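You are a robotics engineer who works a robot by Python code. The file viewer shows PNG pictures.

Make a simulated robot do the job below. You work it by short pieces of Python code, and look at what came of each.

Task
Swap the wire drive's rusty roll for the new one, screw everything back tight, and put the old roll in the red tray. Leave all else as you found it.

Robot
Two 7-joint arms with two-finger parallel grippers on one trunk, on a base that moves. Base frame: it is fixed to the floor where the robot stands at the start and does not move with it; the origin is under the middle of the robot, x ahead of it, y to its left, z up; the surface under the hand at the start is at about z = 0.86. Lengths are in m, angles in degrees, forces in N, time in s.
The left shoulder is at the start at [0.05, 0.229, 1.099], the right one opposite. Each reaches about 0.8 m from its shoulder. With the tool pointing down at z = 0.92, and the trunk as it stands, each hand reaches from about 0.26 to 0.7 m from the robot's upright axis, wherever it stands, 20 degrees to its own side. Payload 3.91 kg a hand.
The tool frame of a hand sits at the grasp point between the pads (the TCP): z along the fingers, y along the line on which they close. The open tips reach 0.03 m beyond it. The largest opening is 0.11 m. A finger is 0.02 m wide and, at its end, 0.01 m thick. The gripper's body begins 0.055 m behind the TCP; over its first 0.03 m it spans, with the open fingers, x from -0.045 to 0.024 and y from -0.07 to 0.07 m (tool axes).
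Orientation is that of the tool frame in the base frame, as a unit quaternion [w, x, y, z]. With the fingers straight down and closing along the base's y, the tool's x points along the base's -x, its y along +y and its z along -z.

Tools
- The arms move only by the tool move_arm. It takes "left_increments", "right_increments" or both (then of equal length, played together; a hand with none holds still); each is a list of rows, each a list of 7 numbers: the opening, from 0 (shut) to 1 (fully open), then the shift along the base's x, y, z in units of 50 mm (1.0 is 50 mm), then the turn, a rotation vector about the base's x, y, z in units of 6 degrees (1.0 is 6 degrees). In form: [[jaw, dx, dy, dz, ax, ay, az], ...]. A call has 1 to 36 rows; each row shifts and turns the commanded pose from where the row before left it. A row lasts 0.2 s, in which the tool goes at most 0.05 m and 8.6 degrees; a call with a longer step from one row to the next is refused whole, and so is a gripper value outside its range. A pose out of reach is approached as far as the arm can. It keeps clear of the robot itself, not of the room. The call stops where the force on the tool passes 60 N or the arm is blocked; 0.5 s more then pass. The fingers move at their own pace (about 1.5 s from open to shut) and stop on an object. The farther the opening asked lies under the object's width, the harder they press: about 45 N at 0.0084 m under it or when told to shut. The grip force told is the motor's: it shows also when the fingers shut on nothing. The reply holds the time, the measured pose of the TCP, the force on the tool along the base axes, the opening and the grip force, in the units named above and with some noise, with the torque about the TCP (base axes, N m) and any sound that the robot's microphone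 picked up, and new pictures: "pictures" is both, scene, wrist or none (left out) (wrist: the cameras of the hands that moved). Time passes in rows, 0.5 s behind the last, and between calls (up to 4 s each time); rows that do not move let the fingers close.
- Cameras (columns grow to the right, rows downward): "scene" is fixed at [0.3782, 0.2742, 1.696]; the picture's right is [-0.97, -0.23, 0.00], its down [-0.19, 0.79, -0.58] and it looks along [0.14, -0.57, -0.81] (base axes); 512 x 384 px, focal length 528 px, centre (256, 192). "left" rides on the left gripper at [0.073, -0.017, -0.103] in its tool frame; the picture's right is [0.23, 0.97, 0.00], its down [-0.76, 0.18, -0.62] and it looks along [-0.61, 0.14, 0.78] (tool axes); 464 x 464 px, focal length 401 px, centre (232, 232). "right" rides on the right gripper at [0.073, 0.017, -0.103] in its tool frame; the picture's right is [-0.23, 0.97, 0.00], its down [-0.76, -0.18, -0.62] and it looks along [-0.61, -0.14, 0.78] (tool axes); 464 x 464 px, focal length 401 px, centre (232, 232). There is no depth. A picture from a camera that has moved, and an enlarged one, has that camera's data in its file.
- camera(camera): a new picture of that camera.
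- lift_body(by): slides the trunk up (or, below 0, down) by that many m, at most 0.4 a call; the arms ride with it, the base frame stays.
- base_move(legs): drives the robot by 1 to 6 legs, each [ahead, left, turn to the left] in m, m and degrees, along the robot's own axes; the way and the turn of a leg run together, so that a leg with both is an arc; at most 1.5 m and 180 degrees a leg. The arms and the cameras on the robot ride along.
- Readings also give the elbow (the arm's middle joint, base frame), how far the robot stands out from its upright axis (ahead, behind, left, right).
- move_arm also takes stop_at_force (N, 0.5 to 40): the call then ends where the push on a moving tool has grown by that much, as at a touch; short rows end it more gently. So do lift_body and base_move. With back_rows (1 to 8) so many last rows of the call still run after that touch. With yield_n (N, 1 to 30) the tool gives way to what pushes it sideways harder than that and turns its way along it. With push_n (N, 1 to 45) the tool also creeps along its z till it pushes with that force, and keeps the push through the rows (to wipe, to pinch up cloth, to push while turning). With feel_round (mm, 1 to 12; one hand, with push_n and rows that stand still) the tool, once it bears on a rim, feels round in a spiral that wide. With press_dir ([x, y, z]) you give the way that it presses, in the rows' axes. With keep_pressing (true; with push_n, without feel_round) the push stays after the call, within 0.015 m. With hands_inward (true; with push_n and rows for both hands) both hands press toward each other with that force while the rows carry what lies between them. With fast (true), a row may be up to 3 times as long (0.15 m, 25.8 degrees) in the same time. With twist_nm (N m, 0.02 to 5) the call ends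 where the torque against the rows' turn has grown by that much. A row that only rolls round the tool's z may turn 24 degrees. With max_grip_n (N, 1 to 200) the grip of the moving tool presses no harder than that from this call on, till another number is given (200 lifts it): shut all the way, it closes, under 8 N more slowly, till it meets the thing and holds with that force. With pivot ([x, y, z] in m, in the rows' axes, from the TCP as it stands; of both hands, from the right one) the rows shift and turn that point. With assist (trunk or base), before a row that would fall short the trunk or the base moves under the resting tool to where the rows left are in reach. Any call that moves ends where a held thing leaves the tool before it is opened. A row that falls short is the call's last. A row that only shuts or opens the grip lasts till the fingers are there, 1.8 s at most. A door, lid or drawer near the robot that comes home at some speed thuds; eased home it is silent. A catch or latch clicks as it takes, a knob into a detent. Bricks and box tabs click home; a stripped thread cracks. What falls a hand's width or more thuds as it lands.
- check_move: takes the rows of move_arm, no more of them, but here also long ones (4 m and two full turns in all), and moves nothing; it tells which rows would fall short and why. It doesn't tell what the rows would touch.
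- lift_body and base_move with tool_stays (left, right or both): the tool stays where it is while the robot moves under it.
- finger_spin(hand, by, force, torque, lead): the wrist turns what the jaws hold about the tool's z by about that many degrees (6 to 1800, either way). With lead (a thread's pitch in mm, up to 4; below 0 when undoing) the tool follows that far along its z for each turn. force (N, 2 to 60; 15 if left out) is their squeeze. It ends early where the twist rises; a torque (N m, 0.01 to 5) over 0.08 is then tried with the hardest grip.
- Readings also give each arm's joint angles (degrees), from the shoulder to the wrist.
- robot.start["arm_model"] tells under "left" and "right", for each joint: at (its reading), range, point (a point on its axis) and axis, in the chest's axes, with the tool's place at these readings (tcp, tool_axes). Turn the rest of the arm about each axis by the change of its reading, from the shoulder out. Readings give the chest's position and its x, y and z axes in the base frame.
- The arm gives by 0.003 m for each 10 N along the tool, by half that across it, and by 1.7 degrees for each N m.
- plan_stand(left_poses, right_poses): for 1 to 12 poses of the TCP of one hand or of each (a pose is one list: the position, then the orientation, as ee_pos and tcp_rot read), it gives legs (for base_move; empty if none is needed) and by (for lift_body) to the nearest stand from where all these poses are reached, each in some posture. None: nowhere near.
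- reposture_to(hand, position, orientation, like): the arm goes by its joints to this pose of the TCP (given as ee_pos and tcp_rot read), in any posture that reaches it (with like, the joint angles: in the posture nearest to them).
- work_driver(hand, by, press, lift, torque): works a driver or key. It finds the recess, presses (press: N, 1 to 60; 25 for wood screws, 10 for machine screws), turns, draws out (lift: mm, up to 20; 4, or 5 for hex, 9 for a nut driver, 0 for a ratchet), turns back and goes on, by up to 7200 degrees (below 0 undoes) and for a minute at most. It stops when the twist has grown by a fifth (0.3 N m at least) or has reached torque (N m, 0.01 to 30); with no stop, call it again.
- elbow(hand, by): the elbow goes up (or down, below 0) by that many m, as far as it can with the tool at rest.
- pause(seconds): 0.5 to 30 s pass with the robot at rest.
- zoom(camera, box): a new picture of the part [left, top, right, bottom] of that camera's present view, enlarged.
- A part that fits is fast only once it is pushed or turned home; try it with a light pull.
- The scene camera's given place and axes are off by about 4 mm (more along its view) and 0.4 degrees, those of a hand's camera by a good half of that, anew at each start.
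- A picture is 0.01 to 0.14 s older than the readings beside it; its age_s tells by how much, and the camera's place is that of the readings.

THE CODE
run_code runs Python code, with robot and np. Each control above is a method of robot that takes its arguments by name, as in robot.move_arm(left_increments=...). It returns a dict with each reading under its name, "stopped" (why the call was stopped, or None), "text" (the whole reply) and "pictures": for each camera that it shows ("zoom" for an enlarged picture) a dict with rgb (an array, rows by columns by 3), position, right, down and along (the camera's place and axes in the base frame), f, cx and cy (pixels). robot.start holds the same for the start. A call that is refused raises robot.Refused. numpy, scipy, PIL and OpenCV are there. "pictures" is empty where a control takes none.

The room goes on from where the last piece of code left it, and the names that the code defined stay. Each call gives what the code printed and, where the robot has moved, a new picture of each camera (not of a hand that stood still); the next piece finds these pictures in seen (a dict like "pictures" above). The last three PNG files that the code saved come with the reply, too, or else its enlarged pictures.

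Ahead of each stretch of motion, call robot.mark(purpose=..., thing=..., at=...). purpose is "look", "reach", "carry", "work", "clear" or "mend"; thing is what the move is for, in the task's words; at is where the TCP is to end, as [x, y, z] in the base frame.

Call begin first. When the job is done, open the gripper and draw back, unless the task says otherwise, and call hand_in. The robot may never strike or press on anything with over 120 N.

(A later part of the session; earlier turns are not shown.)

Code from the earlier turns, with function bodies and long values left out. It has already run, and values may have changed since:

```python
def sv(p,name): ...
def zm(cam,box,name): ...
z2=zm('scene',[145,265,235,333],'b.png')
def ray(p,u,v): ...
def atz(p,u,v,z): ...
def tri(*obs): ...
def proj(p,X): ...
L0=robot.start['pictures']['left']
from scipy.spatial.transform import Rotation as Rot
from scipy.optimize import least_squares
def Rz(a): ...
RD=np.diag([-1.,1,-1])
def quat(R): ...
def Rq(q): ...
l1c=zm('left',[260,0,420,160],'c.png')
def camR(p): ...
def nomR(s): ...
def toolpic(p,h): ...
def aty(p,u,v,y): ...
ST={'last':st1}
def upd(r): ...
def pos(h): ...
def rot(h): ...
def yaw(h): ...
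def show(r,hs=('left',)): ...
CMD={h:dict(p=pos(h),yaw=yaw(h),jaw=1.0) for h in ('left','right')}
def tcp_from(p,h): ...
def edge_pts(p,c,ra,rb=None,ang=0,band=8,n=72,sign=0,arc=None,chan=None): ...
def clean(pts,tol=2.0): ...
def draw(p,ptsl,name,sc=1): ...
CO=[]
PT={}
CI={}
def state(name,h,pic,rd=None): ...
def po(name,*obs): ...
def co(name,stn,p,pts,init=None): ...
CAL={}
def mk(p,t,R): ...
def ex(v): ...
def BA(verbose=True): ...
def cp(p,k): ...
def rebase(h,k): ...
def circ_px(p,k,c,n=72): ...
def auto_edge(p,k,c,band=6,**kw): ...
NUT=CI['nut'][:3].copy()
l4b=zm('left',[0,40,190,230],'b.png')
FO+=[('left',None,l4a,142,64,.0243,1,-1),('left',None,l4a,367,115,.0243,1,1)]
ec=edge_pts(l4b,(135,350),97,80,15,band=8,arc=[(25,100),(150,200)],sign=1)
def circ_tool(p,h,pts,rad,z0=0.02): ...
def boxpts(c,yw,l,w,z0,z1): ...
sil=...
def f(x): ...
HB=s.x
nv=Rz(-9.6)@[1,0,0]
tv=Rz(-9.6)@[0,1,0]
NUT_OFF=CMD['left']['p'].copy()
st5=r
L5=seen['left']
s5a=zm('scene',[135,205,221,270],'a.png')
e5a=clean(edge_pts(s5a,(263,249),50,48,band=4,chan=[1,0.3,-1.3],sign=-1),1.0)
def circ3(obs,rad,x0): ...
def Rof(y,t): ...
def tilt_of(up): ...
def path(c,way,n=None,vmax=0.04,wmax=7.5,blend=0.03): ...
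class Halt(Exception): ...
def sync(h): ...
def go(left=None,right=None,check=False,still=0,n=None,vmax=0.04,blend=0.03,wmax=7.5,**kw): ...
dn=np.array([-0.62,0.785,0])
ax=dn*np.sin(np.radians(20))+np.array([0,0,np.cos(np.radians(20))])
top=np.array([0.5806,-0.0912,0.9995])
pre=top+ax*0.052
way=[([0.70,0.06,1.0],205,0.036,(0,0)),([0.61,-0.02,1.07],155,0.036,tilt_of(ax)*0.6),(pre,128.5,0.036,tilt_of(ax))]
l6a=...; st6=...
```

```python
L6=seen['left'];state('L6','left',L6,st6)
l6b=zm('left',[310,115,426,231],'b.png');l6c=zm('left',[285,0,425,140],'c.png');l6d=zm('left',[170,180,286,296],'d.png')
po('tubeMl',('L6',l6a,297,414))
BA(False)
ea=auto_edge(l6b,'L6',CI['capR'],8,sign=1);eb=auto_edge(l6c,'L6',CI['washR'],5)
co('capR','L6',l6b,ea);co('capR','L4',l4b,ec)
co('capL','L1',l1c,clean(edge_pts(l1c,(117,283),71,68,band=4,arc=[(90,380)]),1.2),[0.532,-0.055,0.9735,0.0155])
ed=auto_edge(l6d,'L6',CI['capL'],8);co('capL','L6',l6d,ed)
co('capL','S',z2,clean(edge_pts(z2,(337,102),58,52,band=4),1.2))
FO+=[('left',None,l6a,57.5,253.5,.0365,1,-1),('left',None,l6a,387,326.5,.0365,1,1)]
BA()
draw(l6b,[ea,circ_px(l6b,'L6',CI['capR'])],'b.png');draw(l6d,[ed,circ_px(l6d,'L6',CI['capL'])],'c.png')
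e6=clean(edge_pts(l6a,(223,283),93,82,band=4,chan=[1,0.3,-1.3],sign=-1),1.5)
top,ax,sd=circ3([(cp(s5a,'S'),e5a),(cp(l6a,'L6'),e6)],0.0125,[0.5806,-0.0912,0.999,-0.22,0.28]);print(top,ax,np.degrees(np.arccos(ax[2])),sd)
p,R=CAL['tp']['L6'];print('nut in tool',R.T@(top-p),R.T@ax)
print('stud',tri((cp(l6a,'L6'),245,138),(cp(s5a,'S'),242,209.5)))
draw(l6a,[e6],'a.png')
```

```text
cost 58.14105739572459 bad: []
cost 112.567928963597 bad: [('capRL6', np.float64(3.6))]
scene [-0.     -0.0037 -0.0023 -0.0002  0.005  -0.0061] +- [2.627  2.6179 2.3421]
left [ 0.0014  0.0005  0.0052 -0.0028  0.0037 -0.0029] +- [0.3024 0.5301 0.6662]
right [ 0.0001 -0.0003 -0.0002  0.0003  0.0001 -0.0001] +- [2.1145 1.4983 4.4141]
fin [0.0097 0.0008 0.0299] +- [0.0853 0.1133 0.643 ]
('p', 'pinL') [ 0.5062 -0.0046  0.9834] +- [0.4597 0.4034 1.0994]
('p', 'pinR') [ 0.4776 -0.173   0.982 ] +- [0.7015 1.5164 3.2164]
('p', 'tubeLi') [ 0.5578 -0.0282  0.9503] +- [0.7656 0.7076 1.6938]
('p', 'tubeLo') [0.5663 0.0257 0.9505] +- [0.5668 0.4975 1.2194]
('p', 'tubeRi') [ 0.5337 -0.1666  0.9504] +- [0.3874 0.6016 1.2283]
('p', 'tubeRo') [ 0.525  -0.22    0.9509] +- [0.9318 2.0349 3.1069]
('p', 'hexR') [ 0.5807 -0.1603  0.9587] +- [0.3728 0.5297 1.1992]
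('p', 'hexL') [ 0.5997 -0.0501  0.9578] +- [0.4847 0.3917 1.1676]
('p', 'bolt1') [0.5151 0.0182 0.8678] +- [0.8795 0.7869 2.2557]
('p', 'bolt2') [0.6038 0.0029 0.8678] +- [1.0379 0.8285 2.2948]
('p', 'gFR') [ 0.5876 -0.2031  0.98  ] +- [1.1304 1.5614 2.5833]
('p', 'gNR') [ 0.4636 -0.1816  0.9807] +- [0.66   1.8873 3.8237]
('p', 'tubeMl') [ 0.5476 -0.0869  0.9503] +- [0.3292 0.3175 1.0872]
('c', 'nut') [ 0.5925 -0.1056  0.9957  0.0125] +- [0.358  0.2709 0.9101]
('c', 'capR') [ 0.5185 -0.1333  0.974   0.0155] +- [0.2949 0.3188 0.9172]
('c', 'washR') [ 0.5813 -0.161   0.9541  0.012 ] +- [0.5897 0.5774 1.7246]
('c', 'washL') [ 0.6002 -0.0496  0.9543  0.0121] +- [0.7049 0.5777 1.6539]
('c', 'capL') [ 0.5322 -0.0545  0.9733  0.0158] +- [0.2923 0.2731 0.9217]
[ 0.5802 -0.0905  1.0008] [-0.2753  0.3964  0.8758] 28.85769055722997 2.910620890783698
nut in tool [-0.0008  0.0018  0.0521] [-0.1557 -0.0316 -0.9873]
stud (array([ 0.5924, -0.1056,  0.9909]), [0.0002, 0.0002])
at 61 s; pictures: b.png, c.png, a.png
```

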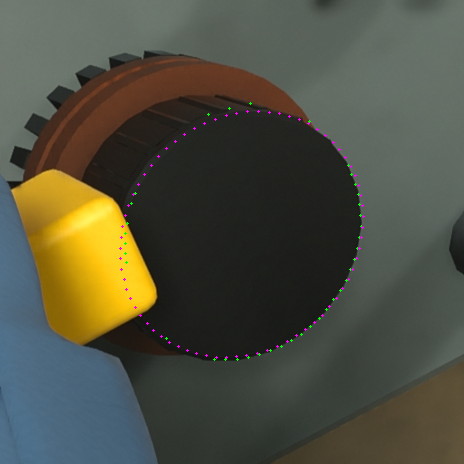

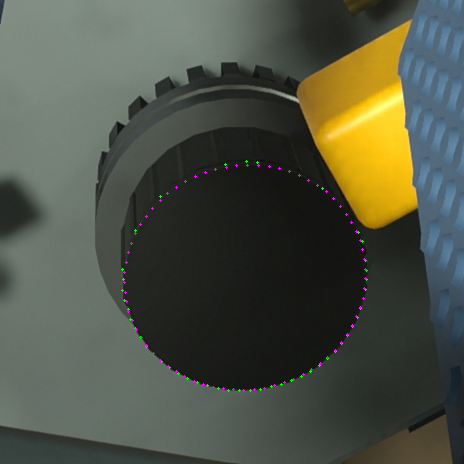

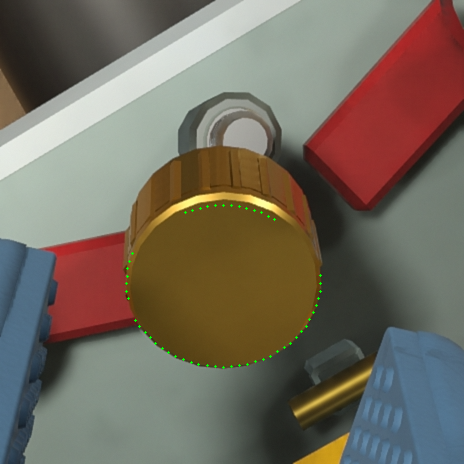

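```python
i=[j for j,c in enumerate(CO) if c[0]=='capR' and c[1]=='L6'][0]
CO[i]=('capR','L6',l6b,ea[(ea[:,1]>135)&(ea[:,0]>160)])
BA(False)
e6=np.r_[edge_pts(l6a,(223,283),93,83,band=3,sign=1,arc=[(-140,-40)]),edge_pts(l6a,(223,283),93,83,band=3,chan=[1,0.3,-1.3],sign=-1,arc=[(35,145)])]
top,ax,sd=circ3([(cp(s5a,'S'),e5a),(cp(l6a,'L6'),e6)],0.0126,[0.5806,-0.0912,0.999,-0.22,0.28]);print(top,ax,np.degrees(np.arccos(ax[2])),sd)
dn=np.r_[ax[:2],0];dn/=np.linalg.norm(dn);ax=dn*np.sin(np.radians(22))+np.array([0,0,np.cos(np.radians(22))])
rebase('left','L6')
g=top+ax*0.0175
robot.mark(purpose='mend',thing="brass thumb nut that slipped onto the guard",at=list(g))
st7=go(left=[(g,128.5,0.036,tilt_of(ax))],vmax=0.015)
l7a=zm('left',[150,110,300,260],'a.png')
```

```text
cost 86.95630084372078 bad: [('capRL6', np.float64(2.3))]
[ 0.5803 -0.0909  1.    ] [-0.2728  0.3416  0.8994] 25.919018793418623 2.8034644915154043
cmd offset [0.0014 0.0008 0.0019]
t 62.5 stopped: None
left [0.5763, -0.0872, 1.0124] yaw 128.3 z [ 0.2312 -0.2887 -0.9291] F [-0.4, -0.6, -0.1] T [0.0, 0.0, -0.03] gap 0.0365 grip 0.0 J [118.3, 41.0, -102.4, 122.7, -87.0, 72.3, 57.7]
   | left joints allow a turn about the tool's z of: [230.0, -110.0]
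at 63 s; pictures: scene, left, a.png
```

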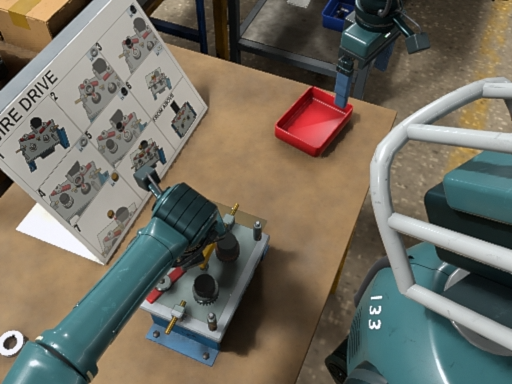

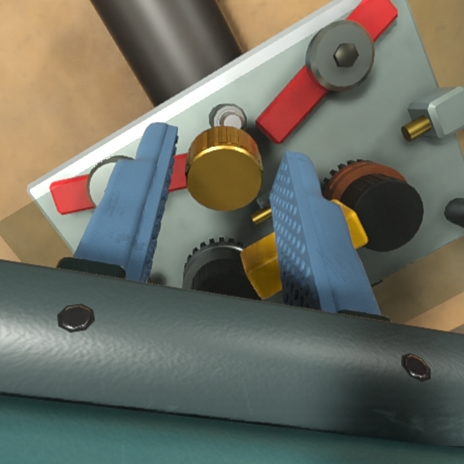

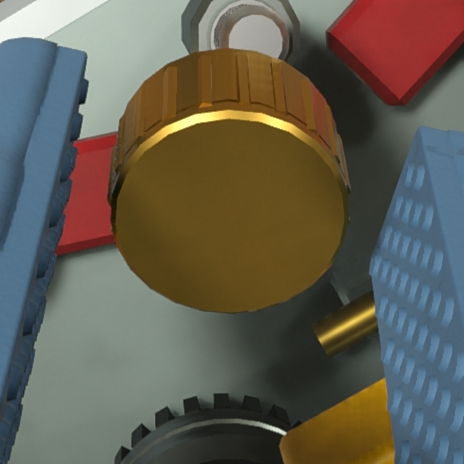

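```python
def grip(h,gap,**kw):
    r=upd(robot.move_arm(**{h+'_increments':[[gap/0.11,0,0,0,0,0,0]]},**kw));CMD[h]['jaw']=gap/0.11;show(r,(h,));return r
r=grip('left',0.0,max_grip_n=25)
l7b=zm('left',[150,110,300,260],'a.png')
```

```text
t 63.7 stopped: None
left [0.5753, -0.0872, 1.0139] yaw 128.2 z [ 0.2308 -0.2888 -0.9291] F [-0.4, -0.1, -0.3] T [-0.01, 0.01, 0.01] gap 0.0245 grip 21.9 J [118.3, 41.0, -102.3, 122.6, -86.9, 72.4, 57.6]
   | left_mean force: [-0.16, 0.0, -0.3]
   | right_mean force: [-0.21, 0.02, -0.12]
   | left joints allow a turn about the tool's z of: [230.0, -110.0]
at 64 s; pictures: scene, left, a.png
```

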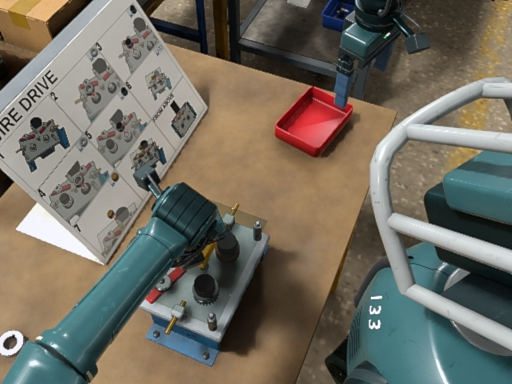

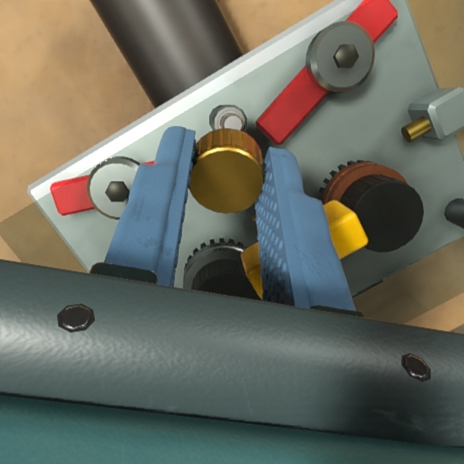

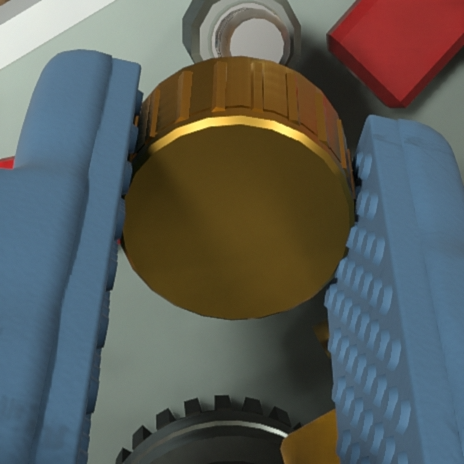

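```python
NUT_T=np.array([0.712,0.075])
p0=CMD['left']['p'].copy()
way=[(p0+ax*0.04,None,None),([0.69,0.05,1.03],160,None,(0,0)),([*NUT_T,0.96],170,None,(0,0)),([*NUT_T,0.897],170,None,(0,0))]
if go(left=way,check=True,blend=0.03,vmax=0.025):
    robot.mark(purpose='carry',thing="brass thumb nut, to the table",at=[*NUT_T,0.891])
    st8=go(left=way,blend=0.03,vmax=0.025)
    l8a=zm('left',[150,110,300,260],'a.png')
```

```text
16 every row is in reach
t 67.3 stopped: None
left [0.7117, 0.074, 0.8949] yaw 169.7 z [ 0.0005  0.006  -1.    ] F [0.1, 0.1, -0.1] T [0.0, -0.02, 0.03] gap 0.0245 grip 21.3 J [107.0, 57.9, -114.8, 101.4, -83.1, 78.6, 57.9]
   | left joints allow a turn about the tool's z of: [230.0, -110.0]
at 67 s; pictures: scene, left, a.png
```

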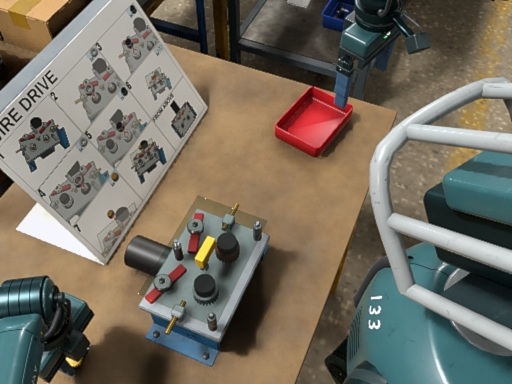

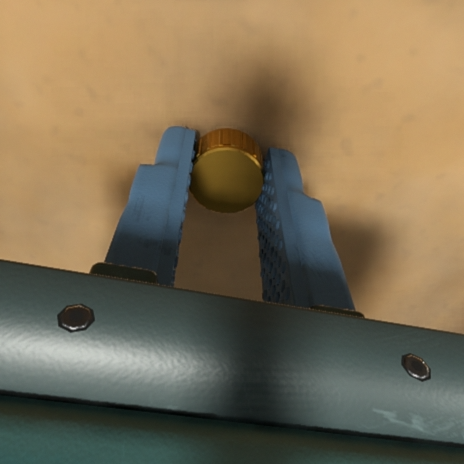

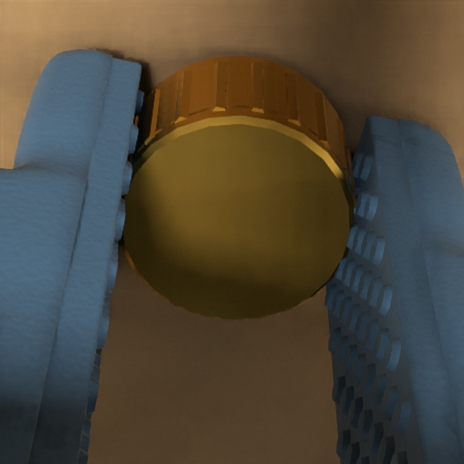

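```python
r=go(left=[(CMD['left']['p']+[0,0,-0.009],None,None)],n=8,stop_at_force=2.5)
NUT_DOWN=dict(p=pos('left'),R=rot('left'),cmd=dict(CMD['left']))
robot.mark(purpose='clear',thing="brass thumb nut",at=list(pos('left')))
st9=grip('left',0.036)
l9a=zm('left',[150,110,300,260],'a.png')
```

```text
t 69.0 stopped: stopped in row 6 (left hand): the force on the tool changed by as much as was asked; the commanded pose now lies on the row's line, as far along as the tool got
left [0.7115, 0.0747, 0.8918] yaw 169.7 z [ 0.0005  0.006  -1.    ] F [0.4, 0.9, 1.1] T [0.02, -0.03, 0.0] gap 0.0245 grip 21.4 J [106.7, 58.1, -114.8, 101.7, -83.5, 78.2, 58.1]
   | left joints allow a turn about the tool's z of: [230.0, -110.0]
   | stopped in row 6 (left hand): the force on the tool changed by as much as was asked; the commanded pose now lies on the row's line, as far along as the tool got
t 69.6 stopped: None
left [0.7115, 0.0747, 0.8918] yaw 169.7 z [ 0.0005  0.006  -1.    ] F [-0.4, 1.0, -0.1] T [-0.04, -0.02, -0.03] gap 0.0356 grip 0.0 J [106.7, 58.1, -114.8, 101.7, -83.5, 78.2, 58.1]
   | left_mean force: [-0.18, 0.14, 0.56]
   | right_mean force: [-0.05, 0.01, 0.11]
   | left joints allow a turn about the tool's z of: [230.0, -110.0]
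at 70 s; pictures: scene, left, a.png
```

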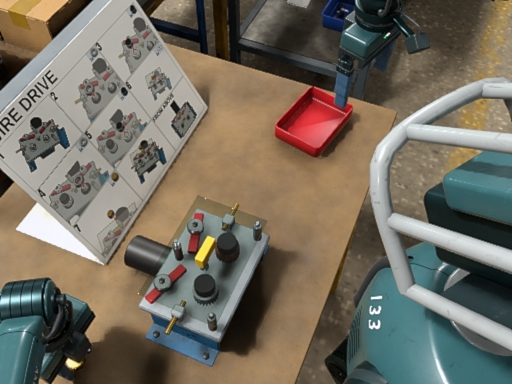

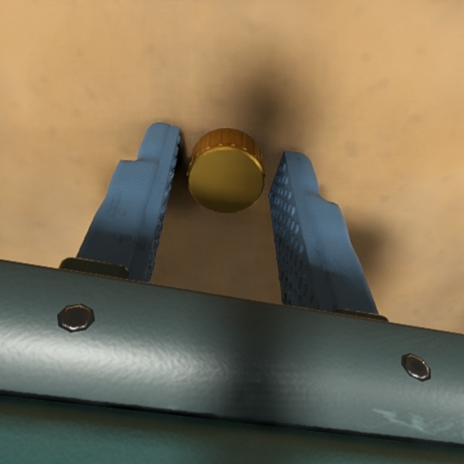

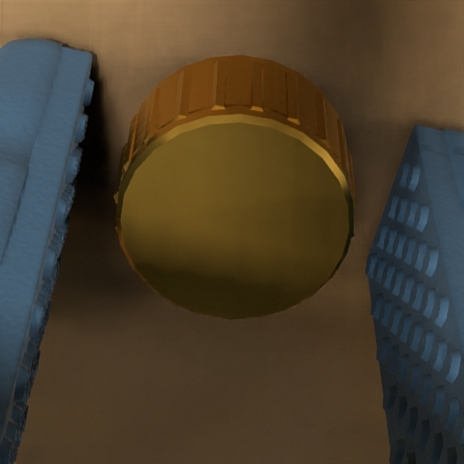

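```python
L9=seen['left'];S9=seen['scene']
# reference pictures of the guard on its posts
gref1=zm('scene',[185,195,275,263],'d.png');gref2=zm('scene',[145,265,235,333],'d.png');gref3=zm('scene',[160,215,246,280],'d.png')
H=np.array([HB[0],HB[1],1.0155]);DY=-9.6
p0=CMD['left']['p'].copy()
way=[(p0+[0,0,0.06],None,None,(0,0)),([0.65,0.01,1.06],130,0.033),([*H[:2],1.065],DY+90,0.03),(H,DY+90,0.03)]
if go(left=way,check=True):
    robot.mark(purpose='reach',thing="yellow handle of the clear guard",at=list(H))
    st10=go(left=way,vmax=0.035)
    l10a=zm('left',[120,60,340,280],'a.png')
```

```text
16 every row is in reach
t 73.4 stopped: None
left [0.5399, -0.0958, 1.016] yaw 80.5 z [-0.0067  0.0048 -1.    ] F [0.2, -0.6, 0.0] T [0.01, 0.03, -0.02] gap 0.0296 grip 0.0 J [112.2, 29.7, -95.2, 109.2, -69.5, 89.6, 6.4]
   | left joints allow a turn about the tool's z of: [180.0, -200.0]
at 73 s; pictures: scene, left, d.png, a.png
```

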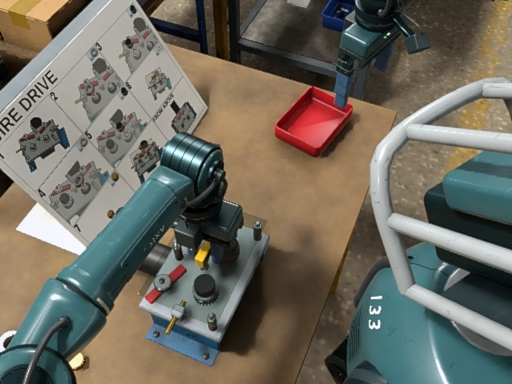

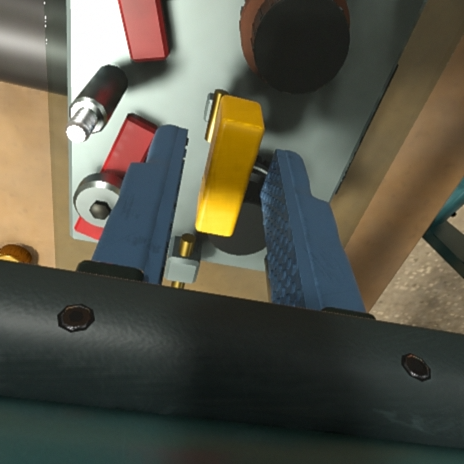

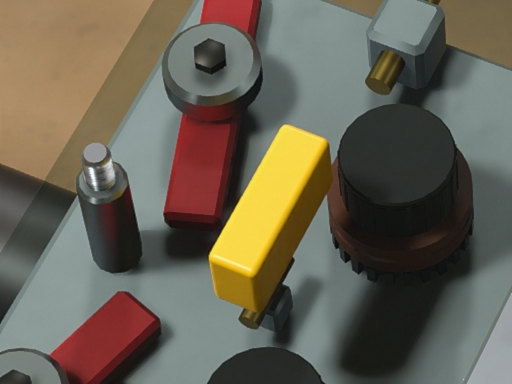

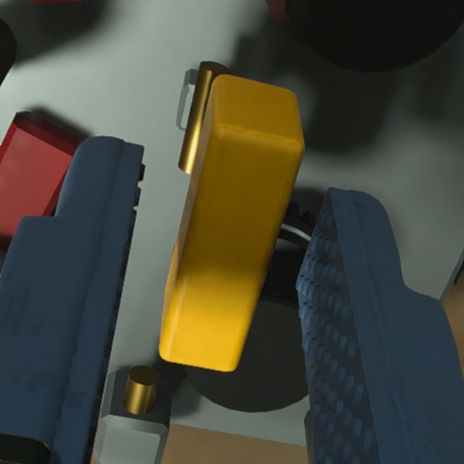

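```python
L10=seen['left'];state('L10','left',L10,st10)
l10b=zm('left',[40,55,156,171],'b.png')
po('tubeLi',('L10',l10a,145,375))
po('stud',('L6',l6a,245,138),('S',gref3,95.5,154),('L10',L10,76.7,134))
BA(False)
sil['L10']=(l10a,[(210,95),(180,225),(161,345),(180,364),(220,372),(243,350),(302,160),(298,105),(280,87),(230,75)])
s=least_squares(f,HB,x_scale=[1e-3,1e-3,1,1e-3,1e-3,1e-3,1e-3]);HB=s.x;print(HB,np.std(s.fun))
p,R=CAL['tp']['L10'];off=R.T@(np.r_[HB[:2],0.993]-p);print(p,R[:,2],'handle in tool',off,PT['stud'])
```

```text
cost 90.61021001137017 bad: [('capRL6', np.float64(2.2))]
[ 0.5409 -0.0968 -9.6132  0.0432  0.0132  0.9819  1.0028] 1.4330792541013753
[ 0.5412 -0.0962  1.0163] [-0.0061  0.0055 -1.    ] handle in tool [0.0008 0.0001 0.0233] [ 0.5921 -0.1057  0.9896]
at 73 s; pictures: b.png
```

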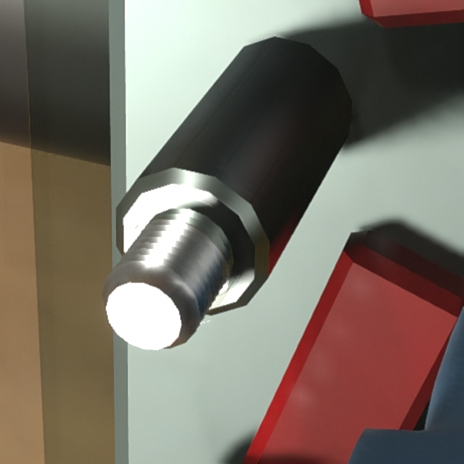

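```python
rebase('left','L10')
st11=grip('left',0.0,max_grip_n=35)
G_SEAT=dict(cmd=dict(CMD['left']),rd=st11)
l11=robot.camera(camera='left')['pictures']['left'];l11a=zm('left',[120,60,340,280],'d.png');l11b=zm('left',[40,55,156,171],'d.png');l11c=zm('left',[230,0,370,140],'d.png')
g11a=zm('scene',[185,195,275,263],'d.png');g11b=zm('scene',[145,265,235,333],'d.png');g11c=zm('scene',[160,215,246,280],'d.png')
assert 0.008<st11['left_finger_gap']<0.016
GT=nv*0.555+tv*0.26;print(GT)
robot.mark(purpose='carry',thing="clear guard, to the table",at=[GT[0],GT[1],0.897])
st12=go(left=[(CMD['left']['p']+[0,0,0.02],None,None)],n=5,stop_at_force=8)
l12a=zm('left',[120,60,340,280],'a.png')
```

```text
cmd offset [0.0003 0.0007 0.0008]
t 74.5 stopped: None
left [0.5399, -0.0959, 1.0161] yaw 80.6 z [-0.0039  0.0046 -1.    ] F [0.2, -0.1, -1.1] T [0.03, 0.0, -0.03] gap 0.0136 grip 27.5 J [112.2, 29.7, -95.2, 109.2, -69.5, 89.6, 6.4]
   | left_mean force: [-0.19, -0.31, -0.03]
   | right_mean force: [-0.03, 0.13, 0.09]
   | left joints allow a turn about the tool's z of: [180.0, -200.0]
[0.5906 0.1638 0.    ]
t 75.9 stopped: None
left [0.5403, -0.0957, 1.0345] yaw 80.6 z [-0.0039  0.0046 -1.    ] F [-1.1, 0.2, -1.5] T [0.0, -0.03, -0.03] gap 0.0136 grip 27.8 J [114.9, 29.3, -94.7, 107.7, -66.8, 90.9, 5.5]
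   | left joints allow a turn about the tool's z of: [180.0, -200.0]
at 76 s; pictures: scene, left, d.png, a.png
```

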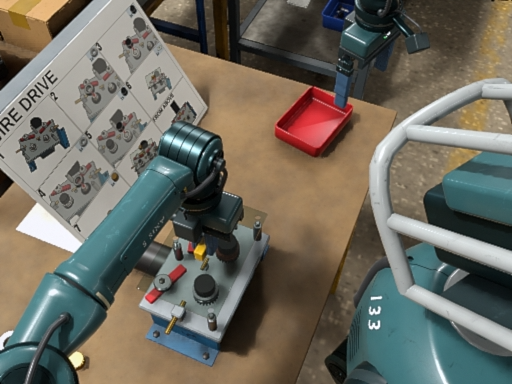

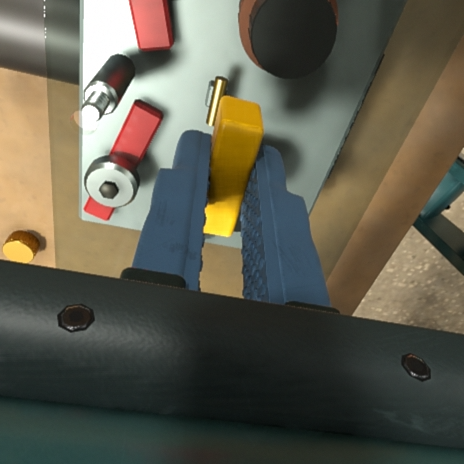

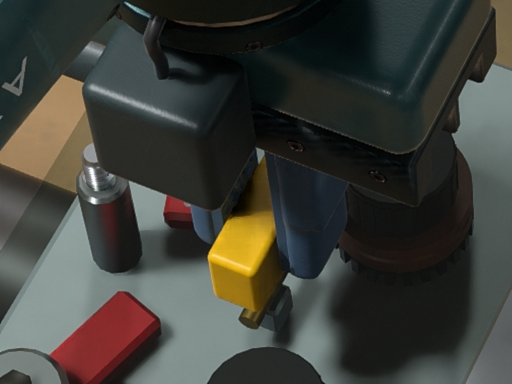

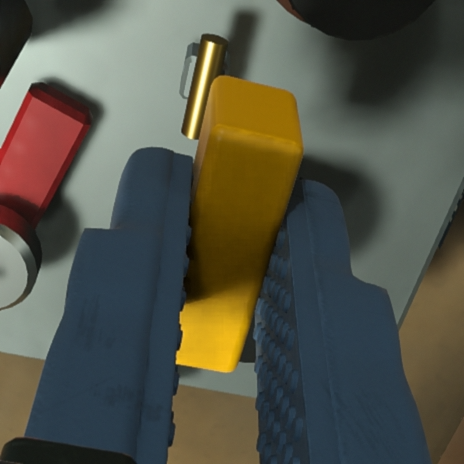

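```python
L12=seen['left'];l12b=zm('left',[40,55,156,171],'a.png')
fr_open_a=zm('right',[10,170,126,286],'a.png');fr_open_b=zm('right',[348,100,464,216],'b.png')
B=np.array([GT+nv*a*0.065+tv*b*0.1+[0,0,0.86] for a in np.linspace(-1,1,15) for b in np.linspace(-1,1,21) if abs(a)==1 or abs(b)==1])
draw(L0,[proj(cp(L0,'L0'),B)],'c.png')
```

```text
at 76 s; pictures: a.png, b.png, c.png
```

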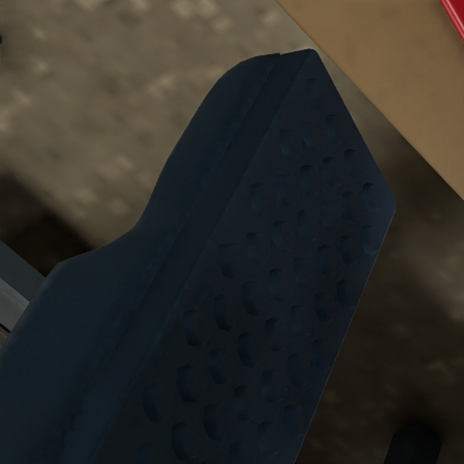

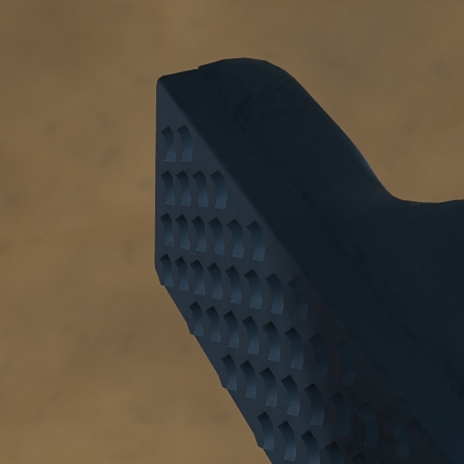

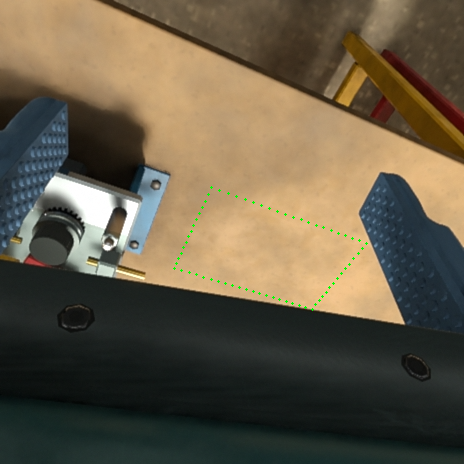

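```python
FO+=[('right',None,fr_open_a,315,47,.11,1,-1),('right',None,fr_open_a,397,206,.11,-1,-1),('right',None,fr_open_b,157,77,.11,1,1),('right',None,fr_open_b,154,270,.11,-1,1)]
p0=CMD['left']['p'].copy()
way=[(p0+[0,0,0.012],None,None),([GT[0],GT[1],1.04],None,None),([GT[0],GT[1],0.905],None,None)]
assert go(left=way,check=True,vmax=0.03,blend=0.05)
go(left=way,vmax=0.03,blend=0.05)
st13=go(left=[(CMD['left']['p']+[0,0,-0.012],None,None)],n=8,stop_at_force=3)
l13a=zm('left',[120,60,340,280],'a.png')
```

```text
15 every row is in reach
t 79.3 stopped: None
left [0.5891, 0.1639, 0.9023] yaw 80.6 z [-0.0039  0.0046 -1.    ] F [-0.5, 0.2, -0.7] T [0.01, -0.04, 0.02] gap 0.0135 grip 28.1 J [100.2, 85.5, -101.7, 133.1, -90.3, 88.7, -24.6]
   | left joints allow a turn about the tool's z of: [140.0, -190.0]
t 80.7 stopped: stopped in row 5 (left hand): the force on the tool changed by as much as was asked; the commanded pose now lies on the row's line, as far along as the tool got
left [0.5896, 0.1643, 0.9009] yaw 80.7 z [-0.0026  0.0031 -1.    ] F [-0.1, -0.2, -0.6] T [0.08, -0.1, 0.01] gap 0.0135 grip 27.7 J [99.7, 85.5, -101.8, 133.1, -90.8, 88.2, -24.6]
   | left joints allow a turn about the tool's z of: [140.0, -190.0]
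   | stopped in row 5 (left hand): the force on the tool changed by as much as was asked; the commanded pose now lies on the row's line, as far along as the tool got
at 81 s; pictures: scene, left, a.png
```

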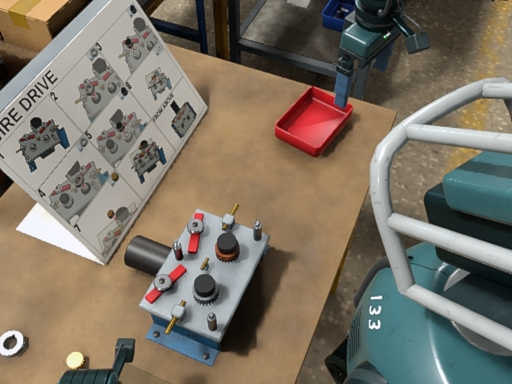

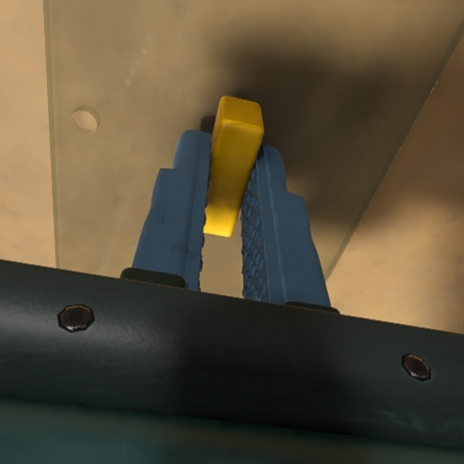

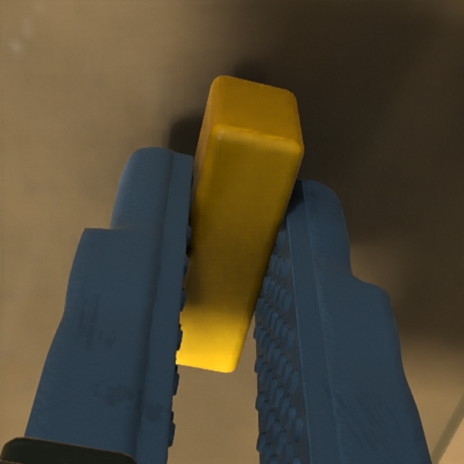

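```python
L13=seen['left'];l13b=zm('left',[40,55,156,171],'d.png')
G_DOWN=dict(cmd=dict(CMD['left']),rd=st13)
robot.mark(purpose='clear',thing="clear guard",at=list(pos('left')))
st14=grip('left',0.03)
l14a=zm('left',[120,60,340,280],'d.png');l14b=zm('left',[40,55,156,171],'d.png')
s14a=zm('scene',[185,212,271,277],'c.png')
CAP=CI['capR'][:3].copy();print(CAP)
sync('right');CMD['right']['t']=np.zeros(2)
pre=np.r_[CAP[:2],1.035]
way=[([0.50,-0.17,1.085],-90,0.05),(pre,DY-90,0.046)]
assert go(right=way,check=True)
robot.mark(purpose='reach',thing="black cap on the rusty roll",at=[CAP[0],CAP[1],0.99])
st15=go(right=way)
r15a=zm('right',[150,30,310,190],'a.png')
```

```text
t 81.3 stopped: None
left [0.5895, 0.1643, 0.9009] yaw 80.7 z [-0.0026  0.0031 -1.    ] F [-0.2, -0.8, 0.2] T [0.0, 0.02, 0.0] gap 0.0301 grip 0.0 J [99.7, 85.5, -101.8, 133.1, -90.8, 88.2, -24.5]
   | left_mean force: [0.19, -0.04, -0.26]
   | right_mean force: [-0.09, -0.28, 0.11]
   | left joints allow a turn about the tool's z of: [140.0, -190.0]
[ 0.5184 -0.133   0.9743]
12 right hand would fall short: row 7, 8, 9, 10, 11, 12 (row 7: joint 2 at its end (1 is at the shoulder); short by 0.007 m and 1.0 degrees; another posture of the arm reaches the last pose; with assist the robot looks for a place from which the rows are in reach)
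Traceback (most recent call last):
  File "code39", line 12, in <module>
    assert go(right=way,check=True)
           ~~^^^^^^^^^^^^^^^^^^^^^^
AssertionError
at 81 s; pictures: scene, left, d.png, c.png
```

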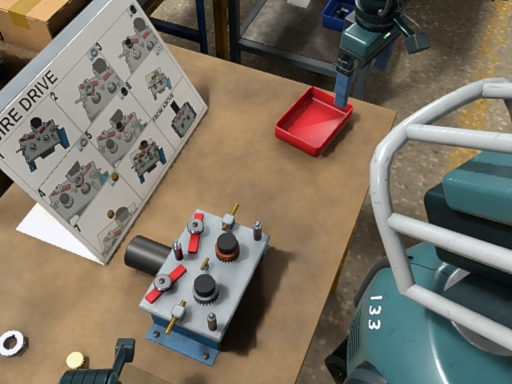

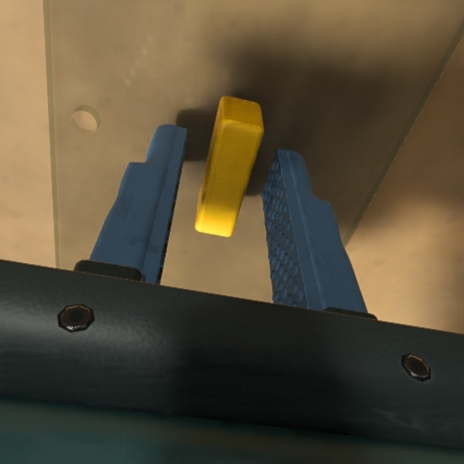

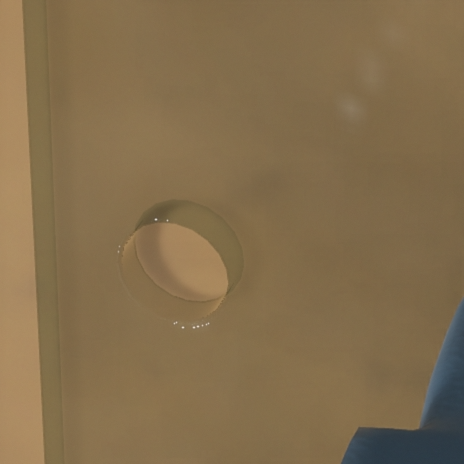

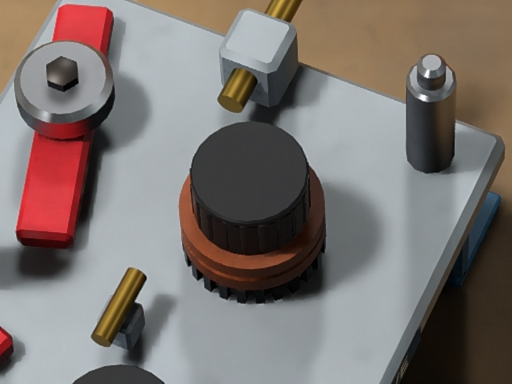

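```python
AM=robot.start['arm_model']
def fk(h,q,full=False):
    m=AM[h];R=np.eye(3);t=np.zeros(3);pts=[]
    for a0,pt,ax_,qi in zip(m['at'],m['point'],m['axis'],q):
        pt=np.array(pt);ax_=np.array(ax_)/np.linalg.norm(ax_);pts.append(R@pt+t)
        Ri=ex(ax_*np.radians(qi-a0));t=t+R@(pt-Ri@pt);R=R@Ri
    C=np.array(ST['last']['chest axes']).T;c=np.array(ST['last']['chest position'])
    p=c+C@(R@np.array(m['tcp'])+t);Rt=C@R@np.array(m['tool_axes']).T
    return (p,Rt,[c+C@x for x in pts]) if full else (p,Rt)
for h in ('left','right'): print(fk(h,ST['last'][h+'_joint angles'])[0],pos(h))
def ik(h,p,R,q0,w=1e-4,fix=None):
    lo,hi=np.array(AM[h]['range']).T
    def f_(q):
        pp,RR=fk(h,q);o=np.r_[pp-p,0.2*Rot.from_matrix(RR@R.T).as_rotvec(),w*np.radians(q-q0)]
        return o if fix is None else np.r_[o,0.01*(q[fix[0]]-fix[1])]
    s=least_squares(f_,np.clip(q0,lo+.1,hi-.1),bounds=(lo,hi));return s.x,np.linalg.norm(s.fun[:6])
qr=np.array(ST['last']['right_joint angles'])
for nm,P,y in (('cap',[CAP[0],CAP[1],0.99],-100),('pre',pre,-100),('tray',[0.44,-0.52,0.90],-100)):
    q=qr.copy()
    for j1 in range(-40,140,15):
        q,e=ik('right',np.array(P),Rof(y,(0,0)),q,fix=(0,j1))
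        if e<1e-3 and abs(q[0]-j1)<1: print(nm,np.round(q),fk('right',q,True)[2][3])
```

```text
[0.5908 0.1634 0.9005] [0.5895 0.1643 0.9009]
[ 0.3577 -0.426   1.1041] [ 0.3583 -0.4263  1.1041]
tray [  65.   56.  -56.   91. -104.  103.  -78.] [ 0.1456 -0.5128  1.0288]
tray [ 80.  59. -78.  91. -95.  94. -76.] [ 0.1397 -0.5204  1.072 ]
tray [ 95.  59. -98.  91. -88.  86. -76.] [ 0.1399 -0.5212  1.1106]
tray [ 110.   57. -120.   91.  -79.   77.  -77.] [ 0.1457 -0.516   1.1521]
tray [ 125.   49. -144.   91.  -66.   65.  -81.] [ 0.1642 -0.4972  1.2079]
at 81 s; pictures: none, as the robot has not moved
```

```python
pre=np.r_[CAP[:2]+[-0.005,-0.015],1.075]
for j1 in (60,70,80,90,100):
    q,e=ik('right',pre,Rof(DY-90,(0,0)),np.array([j1,40,-80,100,-80,90,-30.]),fix=(0,j1))
    print(np.round(q),e,fk('right',q,True)[2][3])
    tr=np.array([fk('right',qr+(q-qr)*s)[0] for s in np.linspace(0,1,9)]);print(np.round(tr.T,3), [round(np.degrees(np.arccos(-fk('right',qr+(q-qr)*s)[1][2,2].clip(-1,1)))) for s in np.linspace(0,1,9)])
```

```text
[  63.    9.  -41.  112. -107.  115.  -24.] 0.10003466213828052 [ 0.3377 -0.3724  0.9713]
[[ 0.358  0.316  0.295  0.304  0.342  0.396  0.452  0.493  0.509]
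 [-0.426 -0.48  -0.504 -0.499 -0.468 -0.413 -0.338 -0.248 -0.152]
 [ 1.104  1.086  1.045  0.997  0.958  0.942  0.95   0.98   1.018]] [0, 6, 13, 20, 26, 30, 30, 28, 24]
[ 72.   9. -47. 107. -99. 115. -21.] 0.07242286008441098 [ 0.3511 -0.3818  1.0169]
[[ 0.358  0.316  0.295  0.307  0.348  0.405  0.461  0.498  0.511]
 [-0.426 -0.481 -0.505 -0.501 -0.469 -0.412 -0.335 -0.245 -0.15 ]
 [ 1.104  1.091  1.053  1.008  0.973  0.961  0.973  1.002  1.035]] [0, 7, 15, 23, 29, 32, 31, 26, 17]
[ 81.   9. -54. 102. -93. 115. -19.] 0.044223630243884794 [ 0.3601 -0.3843  1.0636]
[[ 0.358  0.315  0.295  0.31   0.355  0.414  0.469  0.503  0.512]
 [-0.426 -0.482 -0.507 -0.502 -0.468 -0.409 -0.33  -0.239 -0.149]
 [ 1.104  1.095  1.059  1.016  0.986  0.979  0.995  1.024  1.05 ]] [0, 8, 17, 26, 32, 35, 32, 23, 11]
[ 90.   9. -61.  96. -86. 115. -19.] 0.0156285685454411 [ 0.3647 -0.3804  1.1106]
[[ 0.358  0.314  0.295  0.313  0.362  0.424  0.476  0.506  0.513]
 [-0.426 -0.483 -0.509 -0.503 -0.467 -0.404 -0.323 -0.233 -0.148]
 [ 1.104  1.098  1.065  1.024  0.998  0.996  1.016  1.044  1.066]] [0, 9, 19, 29, 36, 37, 33, 21, 4]
[100.  10. -71.  93. -78. 110. -20.] 5.018436643074142e-08 [ 0.357  -0.3819  1.1584]
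[[ 0.358  0.314  0.297  0.319  0.373  0.435  0.483  0.508  0.513]
 [-0.426 -0.484 -0.508 -0.5   -0.461 -0.395 -0.31  -0.223 -0.148]
 [ 1.104  1.101  1.069  1.032  1.011  1.015  1.037  1.061  1.075]] [0, 10, 22, 32, 39, 40, 34, 20, 0]
at 81 s; pictures: none, as the robot has not moved
```

```python
robot.mark(purpose='reach',thing="black cap on the rusty roll",at=[CAP[0],CAP[1],0.99])
st15=upd(robot.reposture_to(hand='right',position=list(map(float,pre)),orientation=list(map(float,quat(Rof(DY-90,(0,0))))),like=list(map(float,q))))
show(st15,('right','left'))
CMD['right'].update(p=pre.copy(),yaw=DY-90,t=np.zeros(2))
```

```text
Traceback (most recent call last):
  File "code42", line 3, in <module>
    st15=upd(robot.reposture_to(hand='right',position=list(map(float,pre)),orientation=list(map(float,quat(Rof(DY-90,(0,0))))),like=list(map(float,q))))
             ~~~~~~~~~~~~~~~~~~^^^^^^^^^^^^^^^^^^^^^^^^^^^^^^^^^^^^^^^^^^^^^^^^^^^^^^^^^^^^^^^^^^^^^^^^^^^^^^^^^^^^^^^^^^^^^^^^^^^^^^^^^^^^^^^^^^^^^^^^
Refused: it found no way there; nothing moved
at 81 s; pictures: scene
```

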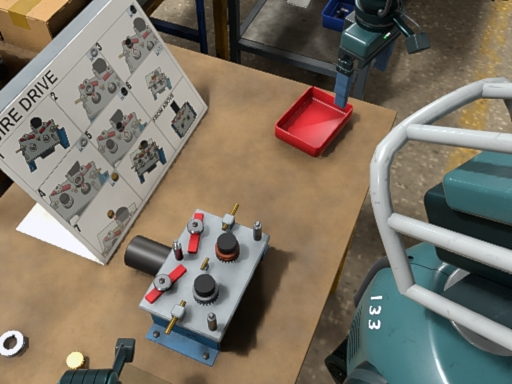

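```python
opts={}
for z in (1.05,1.06,1.075):
  for j1 in (100,110,118):
    P=np.r_[CAP[:2]+[-0.003,-0.01],z]
    q,e=ik('right',P,Rof(DY-90,(0,0)),np.array([j1,20,-80,100,-80,90,-30.]),fix=(0,j1));opts[z,j1]=(P,q)
    T=[fk('right',qr+(q-qr)*s) for s in np.linspace(0,1,41)];tr=np.array([t[0] for t in T])
    tips=np.array([t[0]+t[1]@[0,sy*0.065,0.03] for t in T for sy in (-1,1)]);over=tips[tips[:,1]>-0.25]
    d=tr-tr[0];u=(tr[-1]-tr[0])/np.linalg.norm(tr[-1]-tr[0])
    print(z,j1,np.round(q),'sink',round(z-tr[:,2].min(),3),'dev',np.linalg.norm(np.cross(d,u),axis=1).max().round(3),'tips over drive',over[:,2].min().round(3),tips[:,2].min().round(3))
```

```text
1.05 100 [100.  10. -75.  95. -78. 105. -20.] sink 0.05 dev 0.109 tips over drive 1.005 0.962
1.05 110 [110.  12. -87.  95. -70.  95. -23.] sink 0.034 dev 0.094 tips over drive 1.019 0.973
1.05 118 [118.  12. -96.  95. -63.  88. -26.] sink 0.022 dev 0.084 tips over drive 1.02 0.981
1.06 100 [100.  10. -73.  94. -78. 107. -20.] sink 0.057 dev 0.106 tips over drive 1.012 0.965
1.06 110 [110.  12. -85.  94. -70.  97. -23.] sink 0.04 dev 0.092 tips over drive 1.025 0.977
1.06 118 [118.  12. -94.  94. -63.  90. -26.] sink 0.029 dev 0.082 tips over drive 1.03 0.984
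1.075 100 [100.   9. -71.  93. -78. 110. -20.] sink 0.066 dev 0.103 tips over drive 1.023 0.97
1.075 110 [110.  11. -82.  93. -70. 100. -23.] sink 0.05 dev 0.089 tips over drive 1.038 0.981
1.075 118 [118.  11. -92.  93. -62.  93. -26.] sink 0.039 dev 0.079 tips over drive 1.042 0.989
at 81 s; pictures: none, as the robot has not moved
```

```python
pre,q=opts[1.06,118]
st15=upd(robot.reposture_to(hand='right',position=list(map(float,pre)),orientation=list(map(float,quat(Rof(DY-90,(0,0))))),like=list(map(float,q))))
show(st15,('right','left'))
CMD['right'].update(p=pre.copy(),yaw=DY-90,t=np.zeros(2))
```

```text
Traceback (most recent call last):
  File "code44", line 3, in <module>
    st15=upd(robot.reposture_to(hand='right',position=list(map(float,pre)),orientation=list(map(float,quat(Rof(DY-90,(0,0))))),like=list(map(float,q))))
             ~~~~~~~~~~~~~~~~~~^^^^^^^^^^^^^^^^^^^^^^^^^^^^^^^^^^^^^^^^^^^^^^^^^^^^^^^^^^^^^^^^^^^^^^^^^^^^^^^^^^^^^^^^^^^^^^^^^^^^^^^^^^^^^^^^^^^^^^^^
Refused: it found no way there; nothing moved
at 81 s; pictures: scene
```

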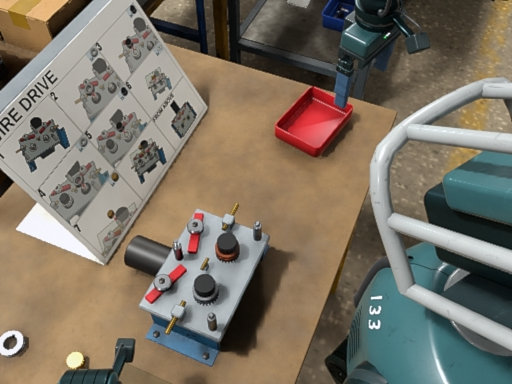

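```python
done=False
for dz,dxy in ((1.08,(-0.003,-0.01)),(1.10,(-0.01,-0.03)),(1.12,(-0.02,-0.06))):
  for y in (DY-90,-65):
    for j1 in (125,110):
        P=np.r_[CAP[:2]+dxy,dz]
        q,e=ik('right',P,Rof(y,(0,0)),np.array([j1,20,-90,100,-70,90,-30.]),fix=(0,j1))
        try:
            st15=upd(robot.reposture_to(hand='right',position=list(map(float,P)),orientation=list(map(float,quat(Rof(y,(0,0))))),like=list(map(float,q))));done=True
        except robot.Refused as E_: print(dz,y,np.round(q),E_)
        if done: break
    if done: break
  if done: break
if done:
    print(P,y,q);show(st15,('right','left'));CMD['right'].update(p=P.copy(),yaw=y,t=np.zeros(2))
```

```text
1.08 -99.6 [125.  11. -99.  92. -56.  87. -30.] it found no way there; nothing moved
1.08 -99.6 [110.  11. -82.  92. -70. 101. -23.] it found no way there; nothing moved
1.08 -65 [125.  11. -99.  92. -56.  87. -65.] it found no way there; nothing moved
1.08 -65 [110.  11. -82.  92. -70. 101. -58.] it found no way there; nothing moved
1.1 -99.6 [125.  14. -96.  92. -56.  91. -31.] it found no way there; nothing moved
1.1 -99.6 [110.  14. -78.  92. -69. 105. -24.] it found no way there; nothing moved
1.1 -65 [125.  14. -96.  92. -56.  91. -66.] it found no way there; nothing moved
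1.1 -65 [110.  14. -78.  92. -69. 105. -59.] it found no way there; nothing moved
1.12 -99.6 [125.  19. -94.  93. -57.  96. -33.] it found no way there; nothing moved
1.12 -99.6 [110.  18. -75.  93. -69. 109. -26.] it found no way there; nothing moved
1.12 -65 [125.  19. -94.  93. -57.  96. -68.] it found no way there; nothing moved
1.12 -65 [110.  18. -75.  93. -69. 109. -61.] it found no way there; nothing moved
at 81 s; pictures: scene
```

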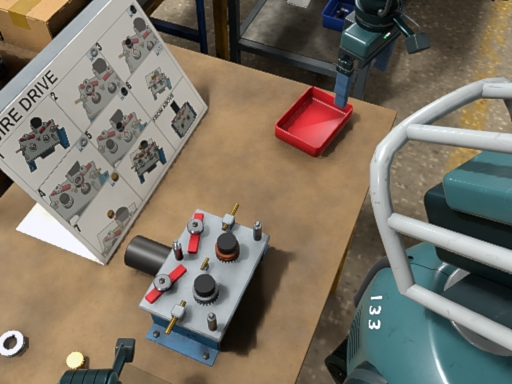

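```python
P=np.r_[CAP[:2]+[-0.003,-0.01],1.07];y=DY-90
print(quat(Rof(y,(0,0))),robot.plan_stand(right_poses=[list(map(float,P))+list(map(float,quat(Rof(y,(0,0)))))])['text'])
try:
    st15=upd(robot.reposture_to(hand='right',position=list(map(float,P)),orientation=list(map(float,quat(Rof(y,(0,0)))))))
    show(st15,('right','left'));CMD['right'].update(p=P.copy(),yaw=y,t=np.zeros(2))
except robot.Refused as E_: print(E_)
```

```text
[np.float64(0.0), np.float64(0.7637960286346421), np.float64(0.6454576877239506), np.float64(0.0)] legs: []
by: 0.0
it found no way there; nothing moved
at 81 s; pictures: scene
```

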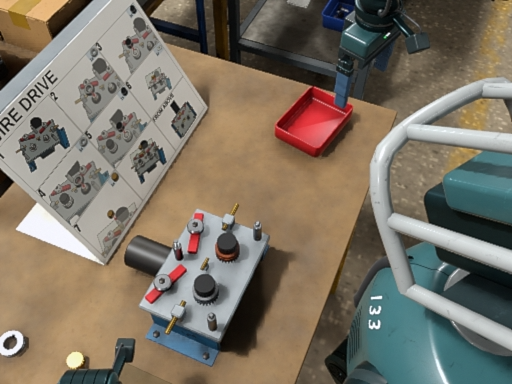

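```python
done=False;p0=pos('right')
for fr in (0.6,0.4,0.2,0.0):
  for z in (1.08,1.13):
    for j1 in (120,100):
        P=np.r_[p0[:2]+(CAP[:2]-p0[:2])*fr,z];y=-27.4+(DY-90+27.4)*fr
        q,e=ik('right',P,Rof(y,(0,0)),np.array([j1,40,-90,100,-70,90,-70.]),fix=(0,j1))
        T=[fk('right',qr+(q-qr)*s) for s in np.linspace(0,1,21)]
        info=(fr,z,np.round(q),round(min(t[0][2] for t in T),3),round(max(np.degrees(np.arccos(-t[1][2,2].clip(-1,1))) for t in T)))
        try:
            st15=upd(robot.reposture_to(hand='right',position=list(map(float,P)),orientation=list(map(float,quat(Rof(y,(0,0))))),like=list(map(float,q))));done=True
        except robot.Refused as E_: print(info,E_)
        if done: break
    if done: break
  if done: break
if done:
    print(info);show(st15,('right','left'));CMD['right'].update(p=P.copy(),yaw=y,t=np.zeros(2))
```

```text
(0.6, 1.08, array([120.,  34., -93., 108., -62.,  95., -62.]), np.float64(1.044), 38) it found no way there; nothing moved
(0.6, 1.08, array([100.,  31., -69., 108., -73., 112., -55.]), np.float64(1.029), 32) it found no way there; nothing moved
(0.6, 1.13, array([120.,  32., -85., 102., -60., 104., -62.]), np.float64(1.063), 39) it found no way there; nothing moved
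(0.6, 1.13, array([100.,  30., -62., 104., -71., 115., -55.]), np.float64(1.05), 34) it found no way there; nothing moved
(0.4, 1.08, array([120.,  45., -93., 112., -63.,  99., -83.]), np.float64(1.044), 32)
t 86.3 stopped: None
right [0.4216, -0.3099, 1.0795] yaw -56.2 z [-0.0008  0.0027 -1.    ] F [0.4, 0.5, -0.2] T [0.02, 0.04, 0.0] gap 0.11 grip 0.0 J [122.0, 45.2, -95.3, 111.7, -62.3, 97.8, -83.8]
left [0.5895, 0.1644, 0.9006] yaw 80.6 z [-0.0039  0.0046 -1.    ] F [-0.3, -0.1, 0.1] T [-0.02, -0.01, 0.01] gap 0.0301 grip 0.1 J [96.0, 85.5, -98.1, 133.1, -91.0, 88.5, -24.5]
at 86 s; pictures: scene, right
```

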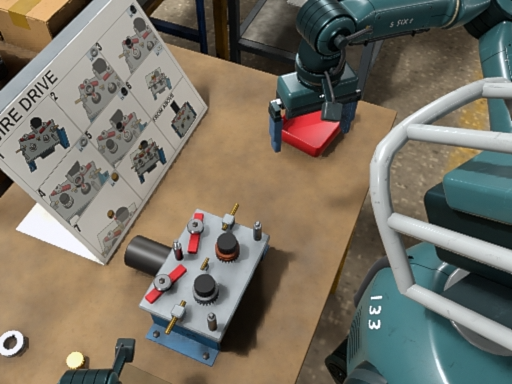

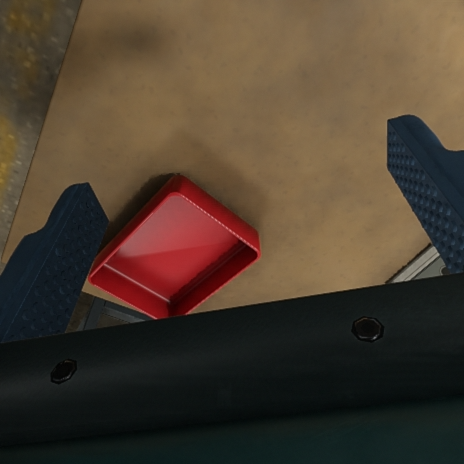

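```python
R15=seen['right'];state('R15','right',R15,st15)
pre=np.r_[CAP[:2],1.03]
way=[([0.512,-0.145,1.06],-95,0.05),(pre,DY-90,0.046)]
assert go(right=way,check=True)
robot.mark(purpose='reach',thing="black cap on the rusty roll",at=[CAP[0],CAP[1],0.99])
st16=go(right=way)
r16a=zm('right',[150,20,310,180],'a.png')
r16b=zm('right',[100,100,360,240],'b.png')
s16a=zm('scene',[185,195,285,270],'c.png')
```

```text
8 every row is in reach
t 88.6 stopped: None
right [0.5198, -0.1336, 1.0296] yaw -99.5 z [-0.0031 -0.0026 -1.    ] F [-0.8, -0.2, -0.3] T [-0.01, -0.01, 0.02] gap 0.0446 grip 0.0 J [121.1, 8.8, -102.1, 94.8, -59.6, 82.0, -27.4]
   | right joints allow a turn about the tool's z of: [230.0, -150.0]
at 89 s; pictures: scene, right, a.png, b.png, c.png
```

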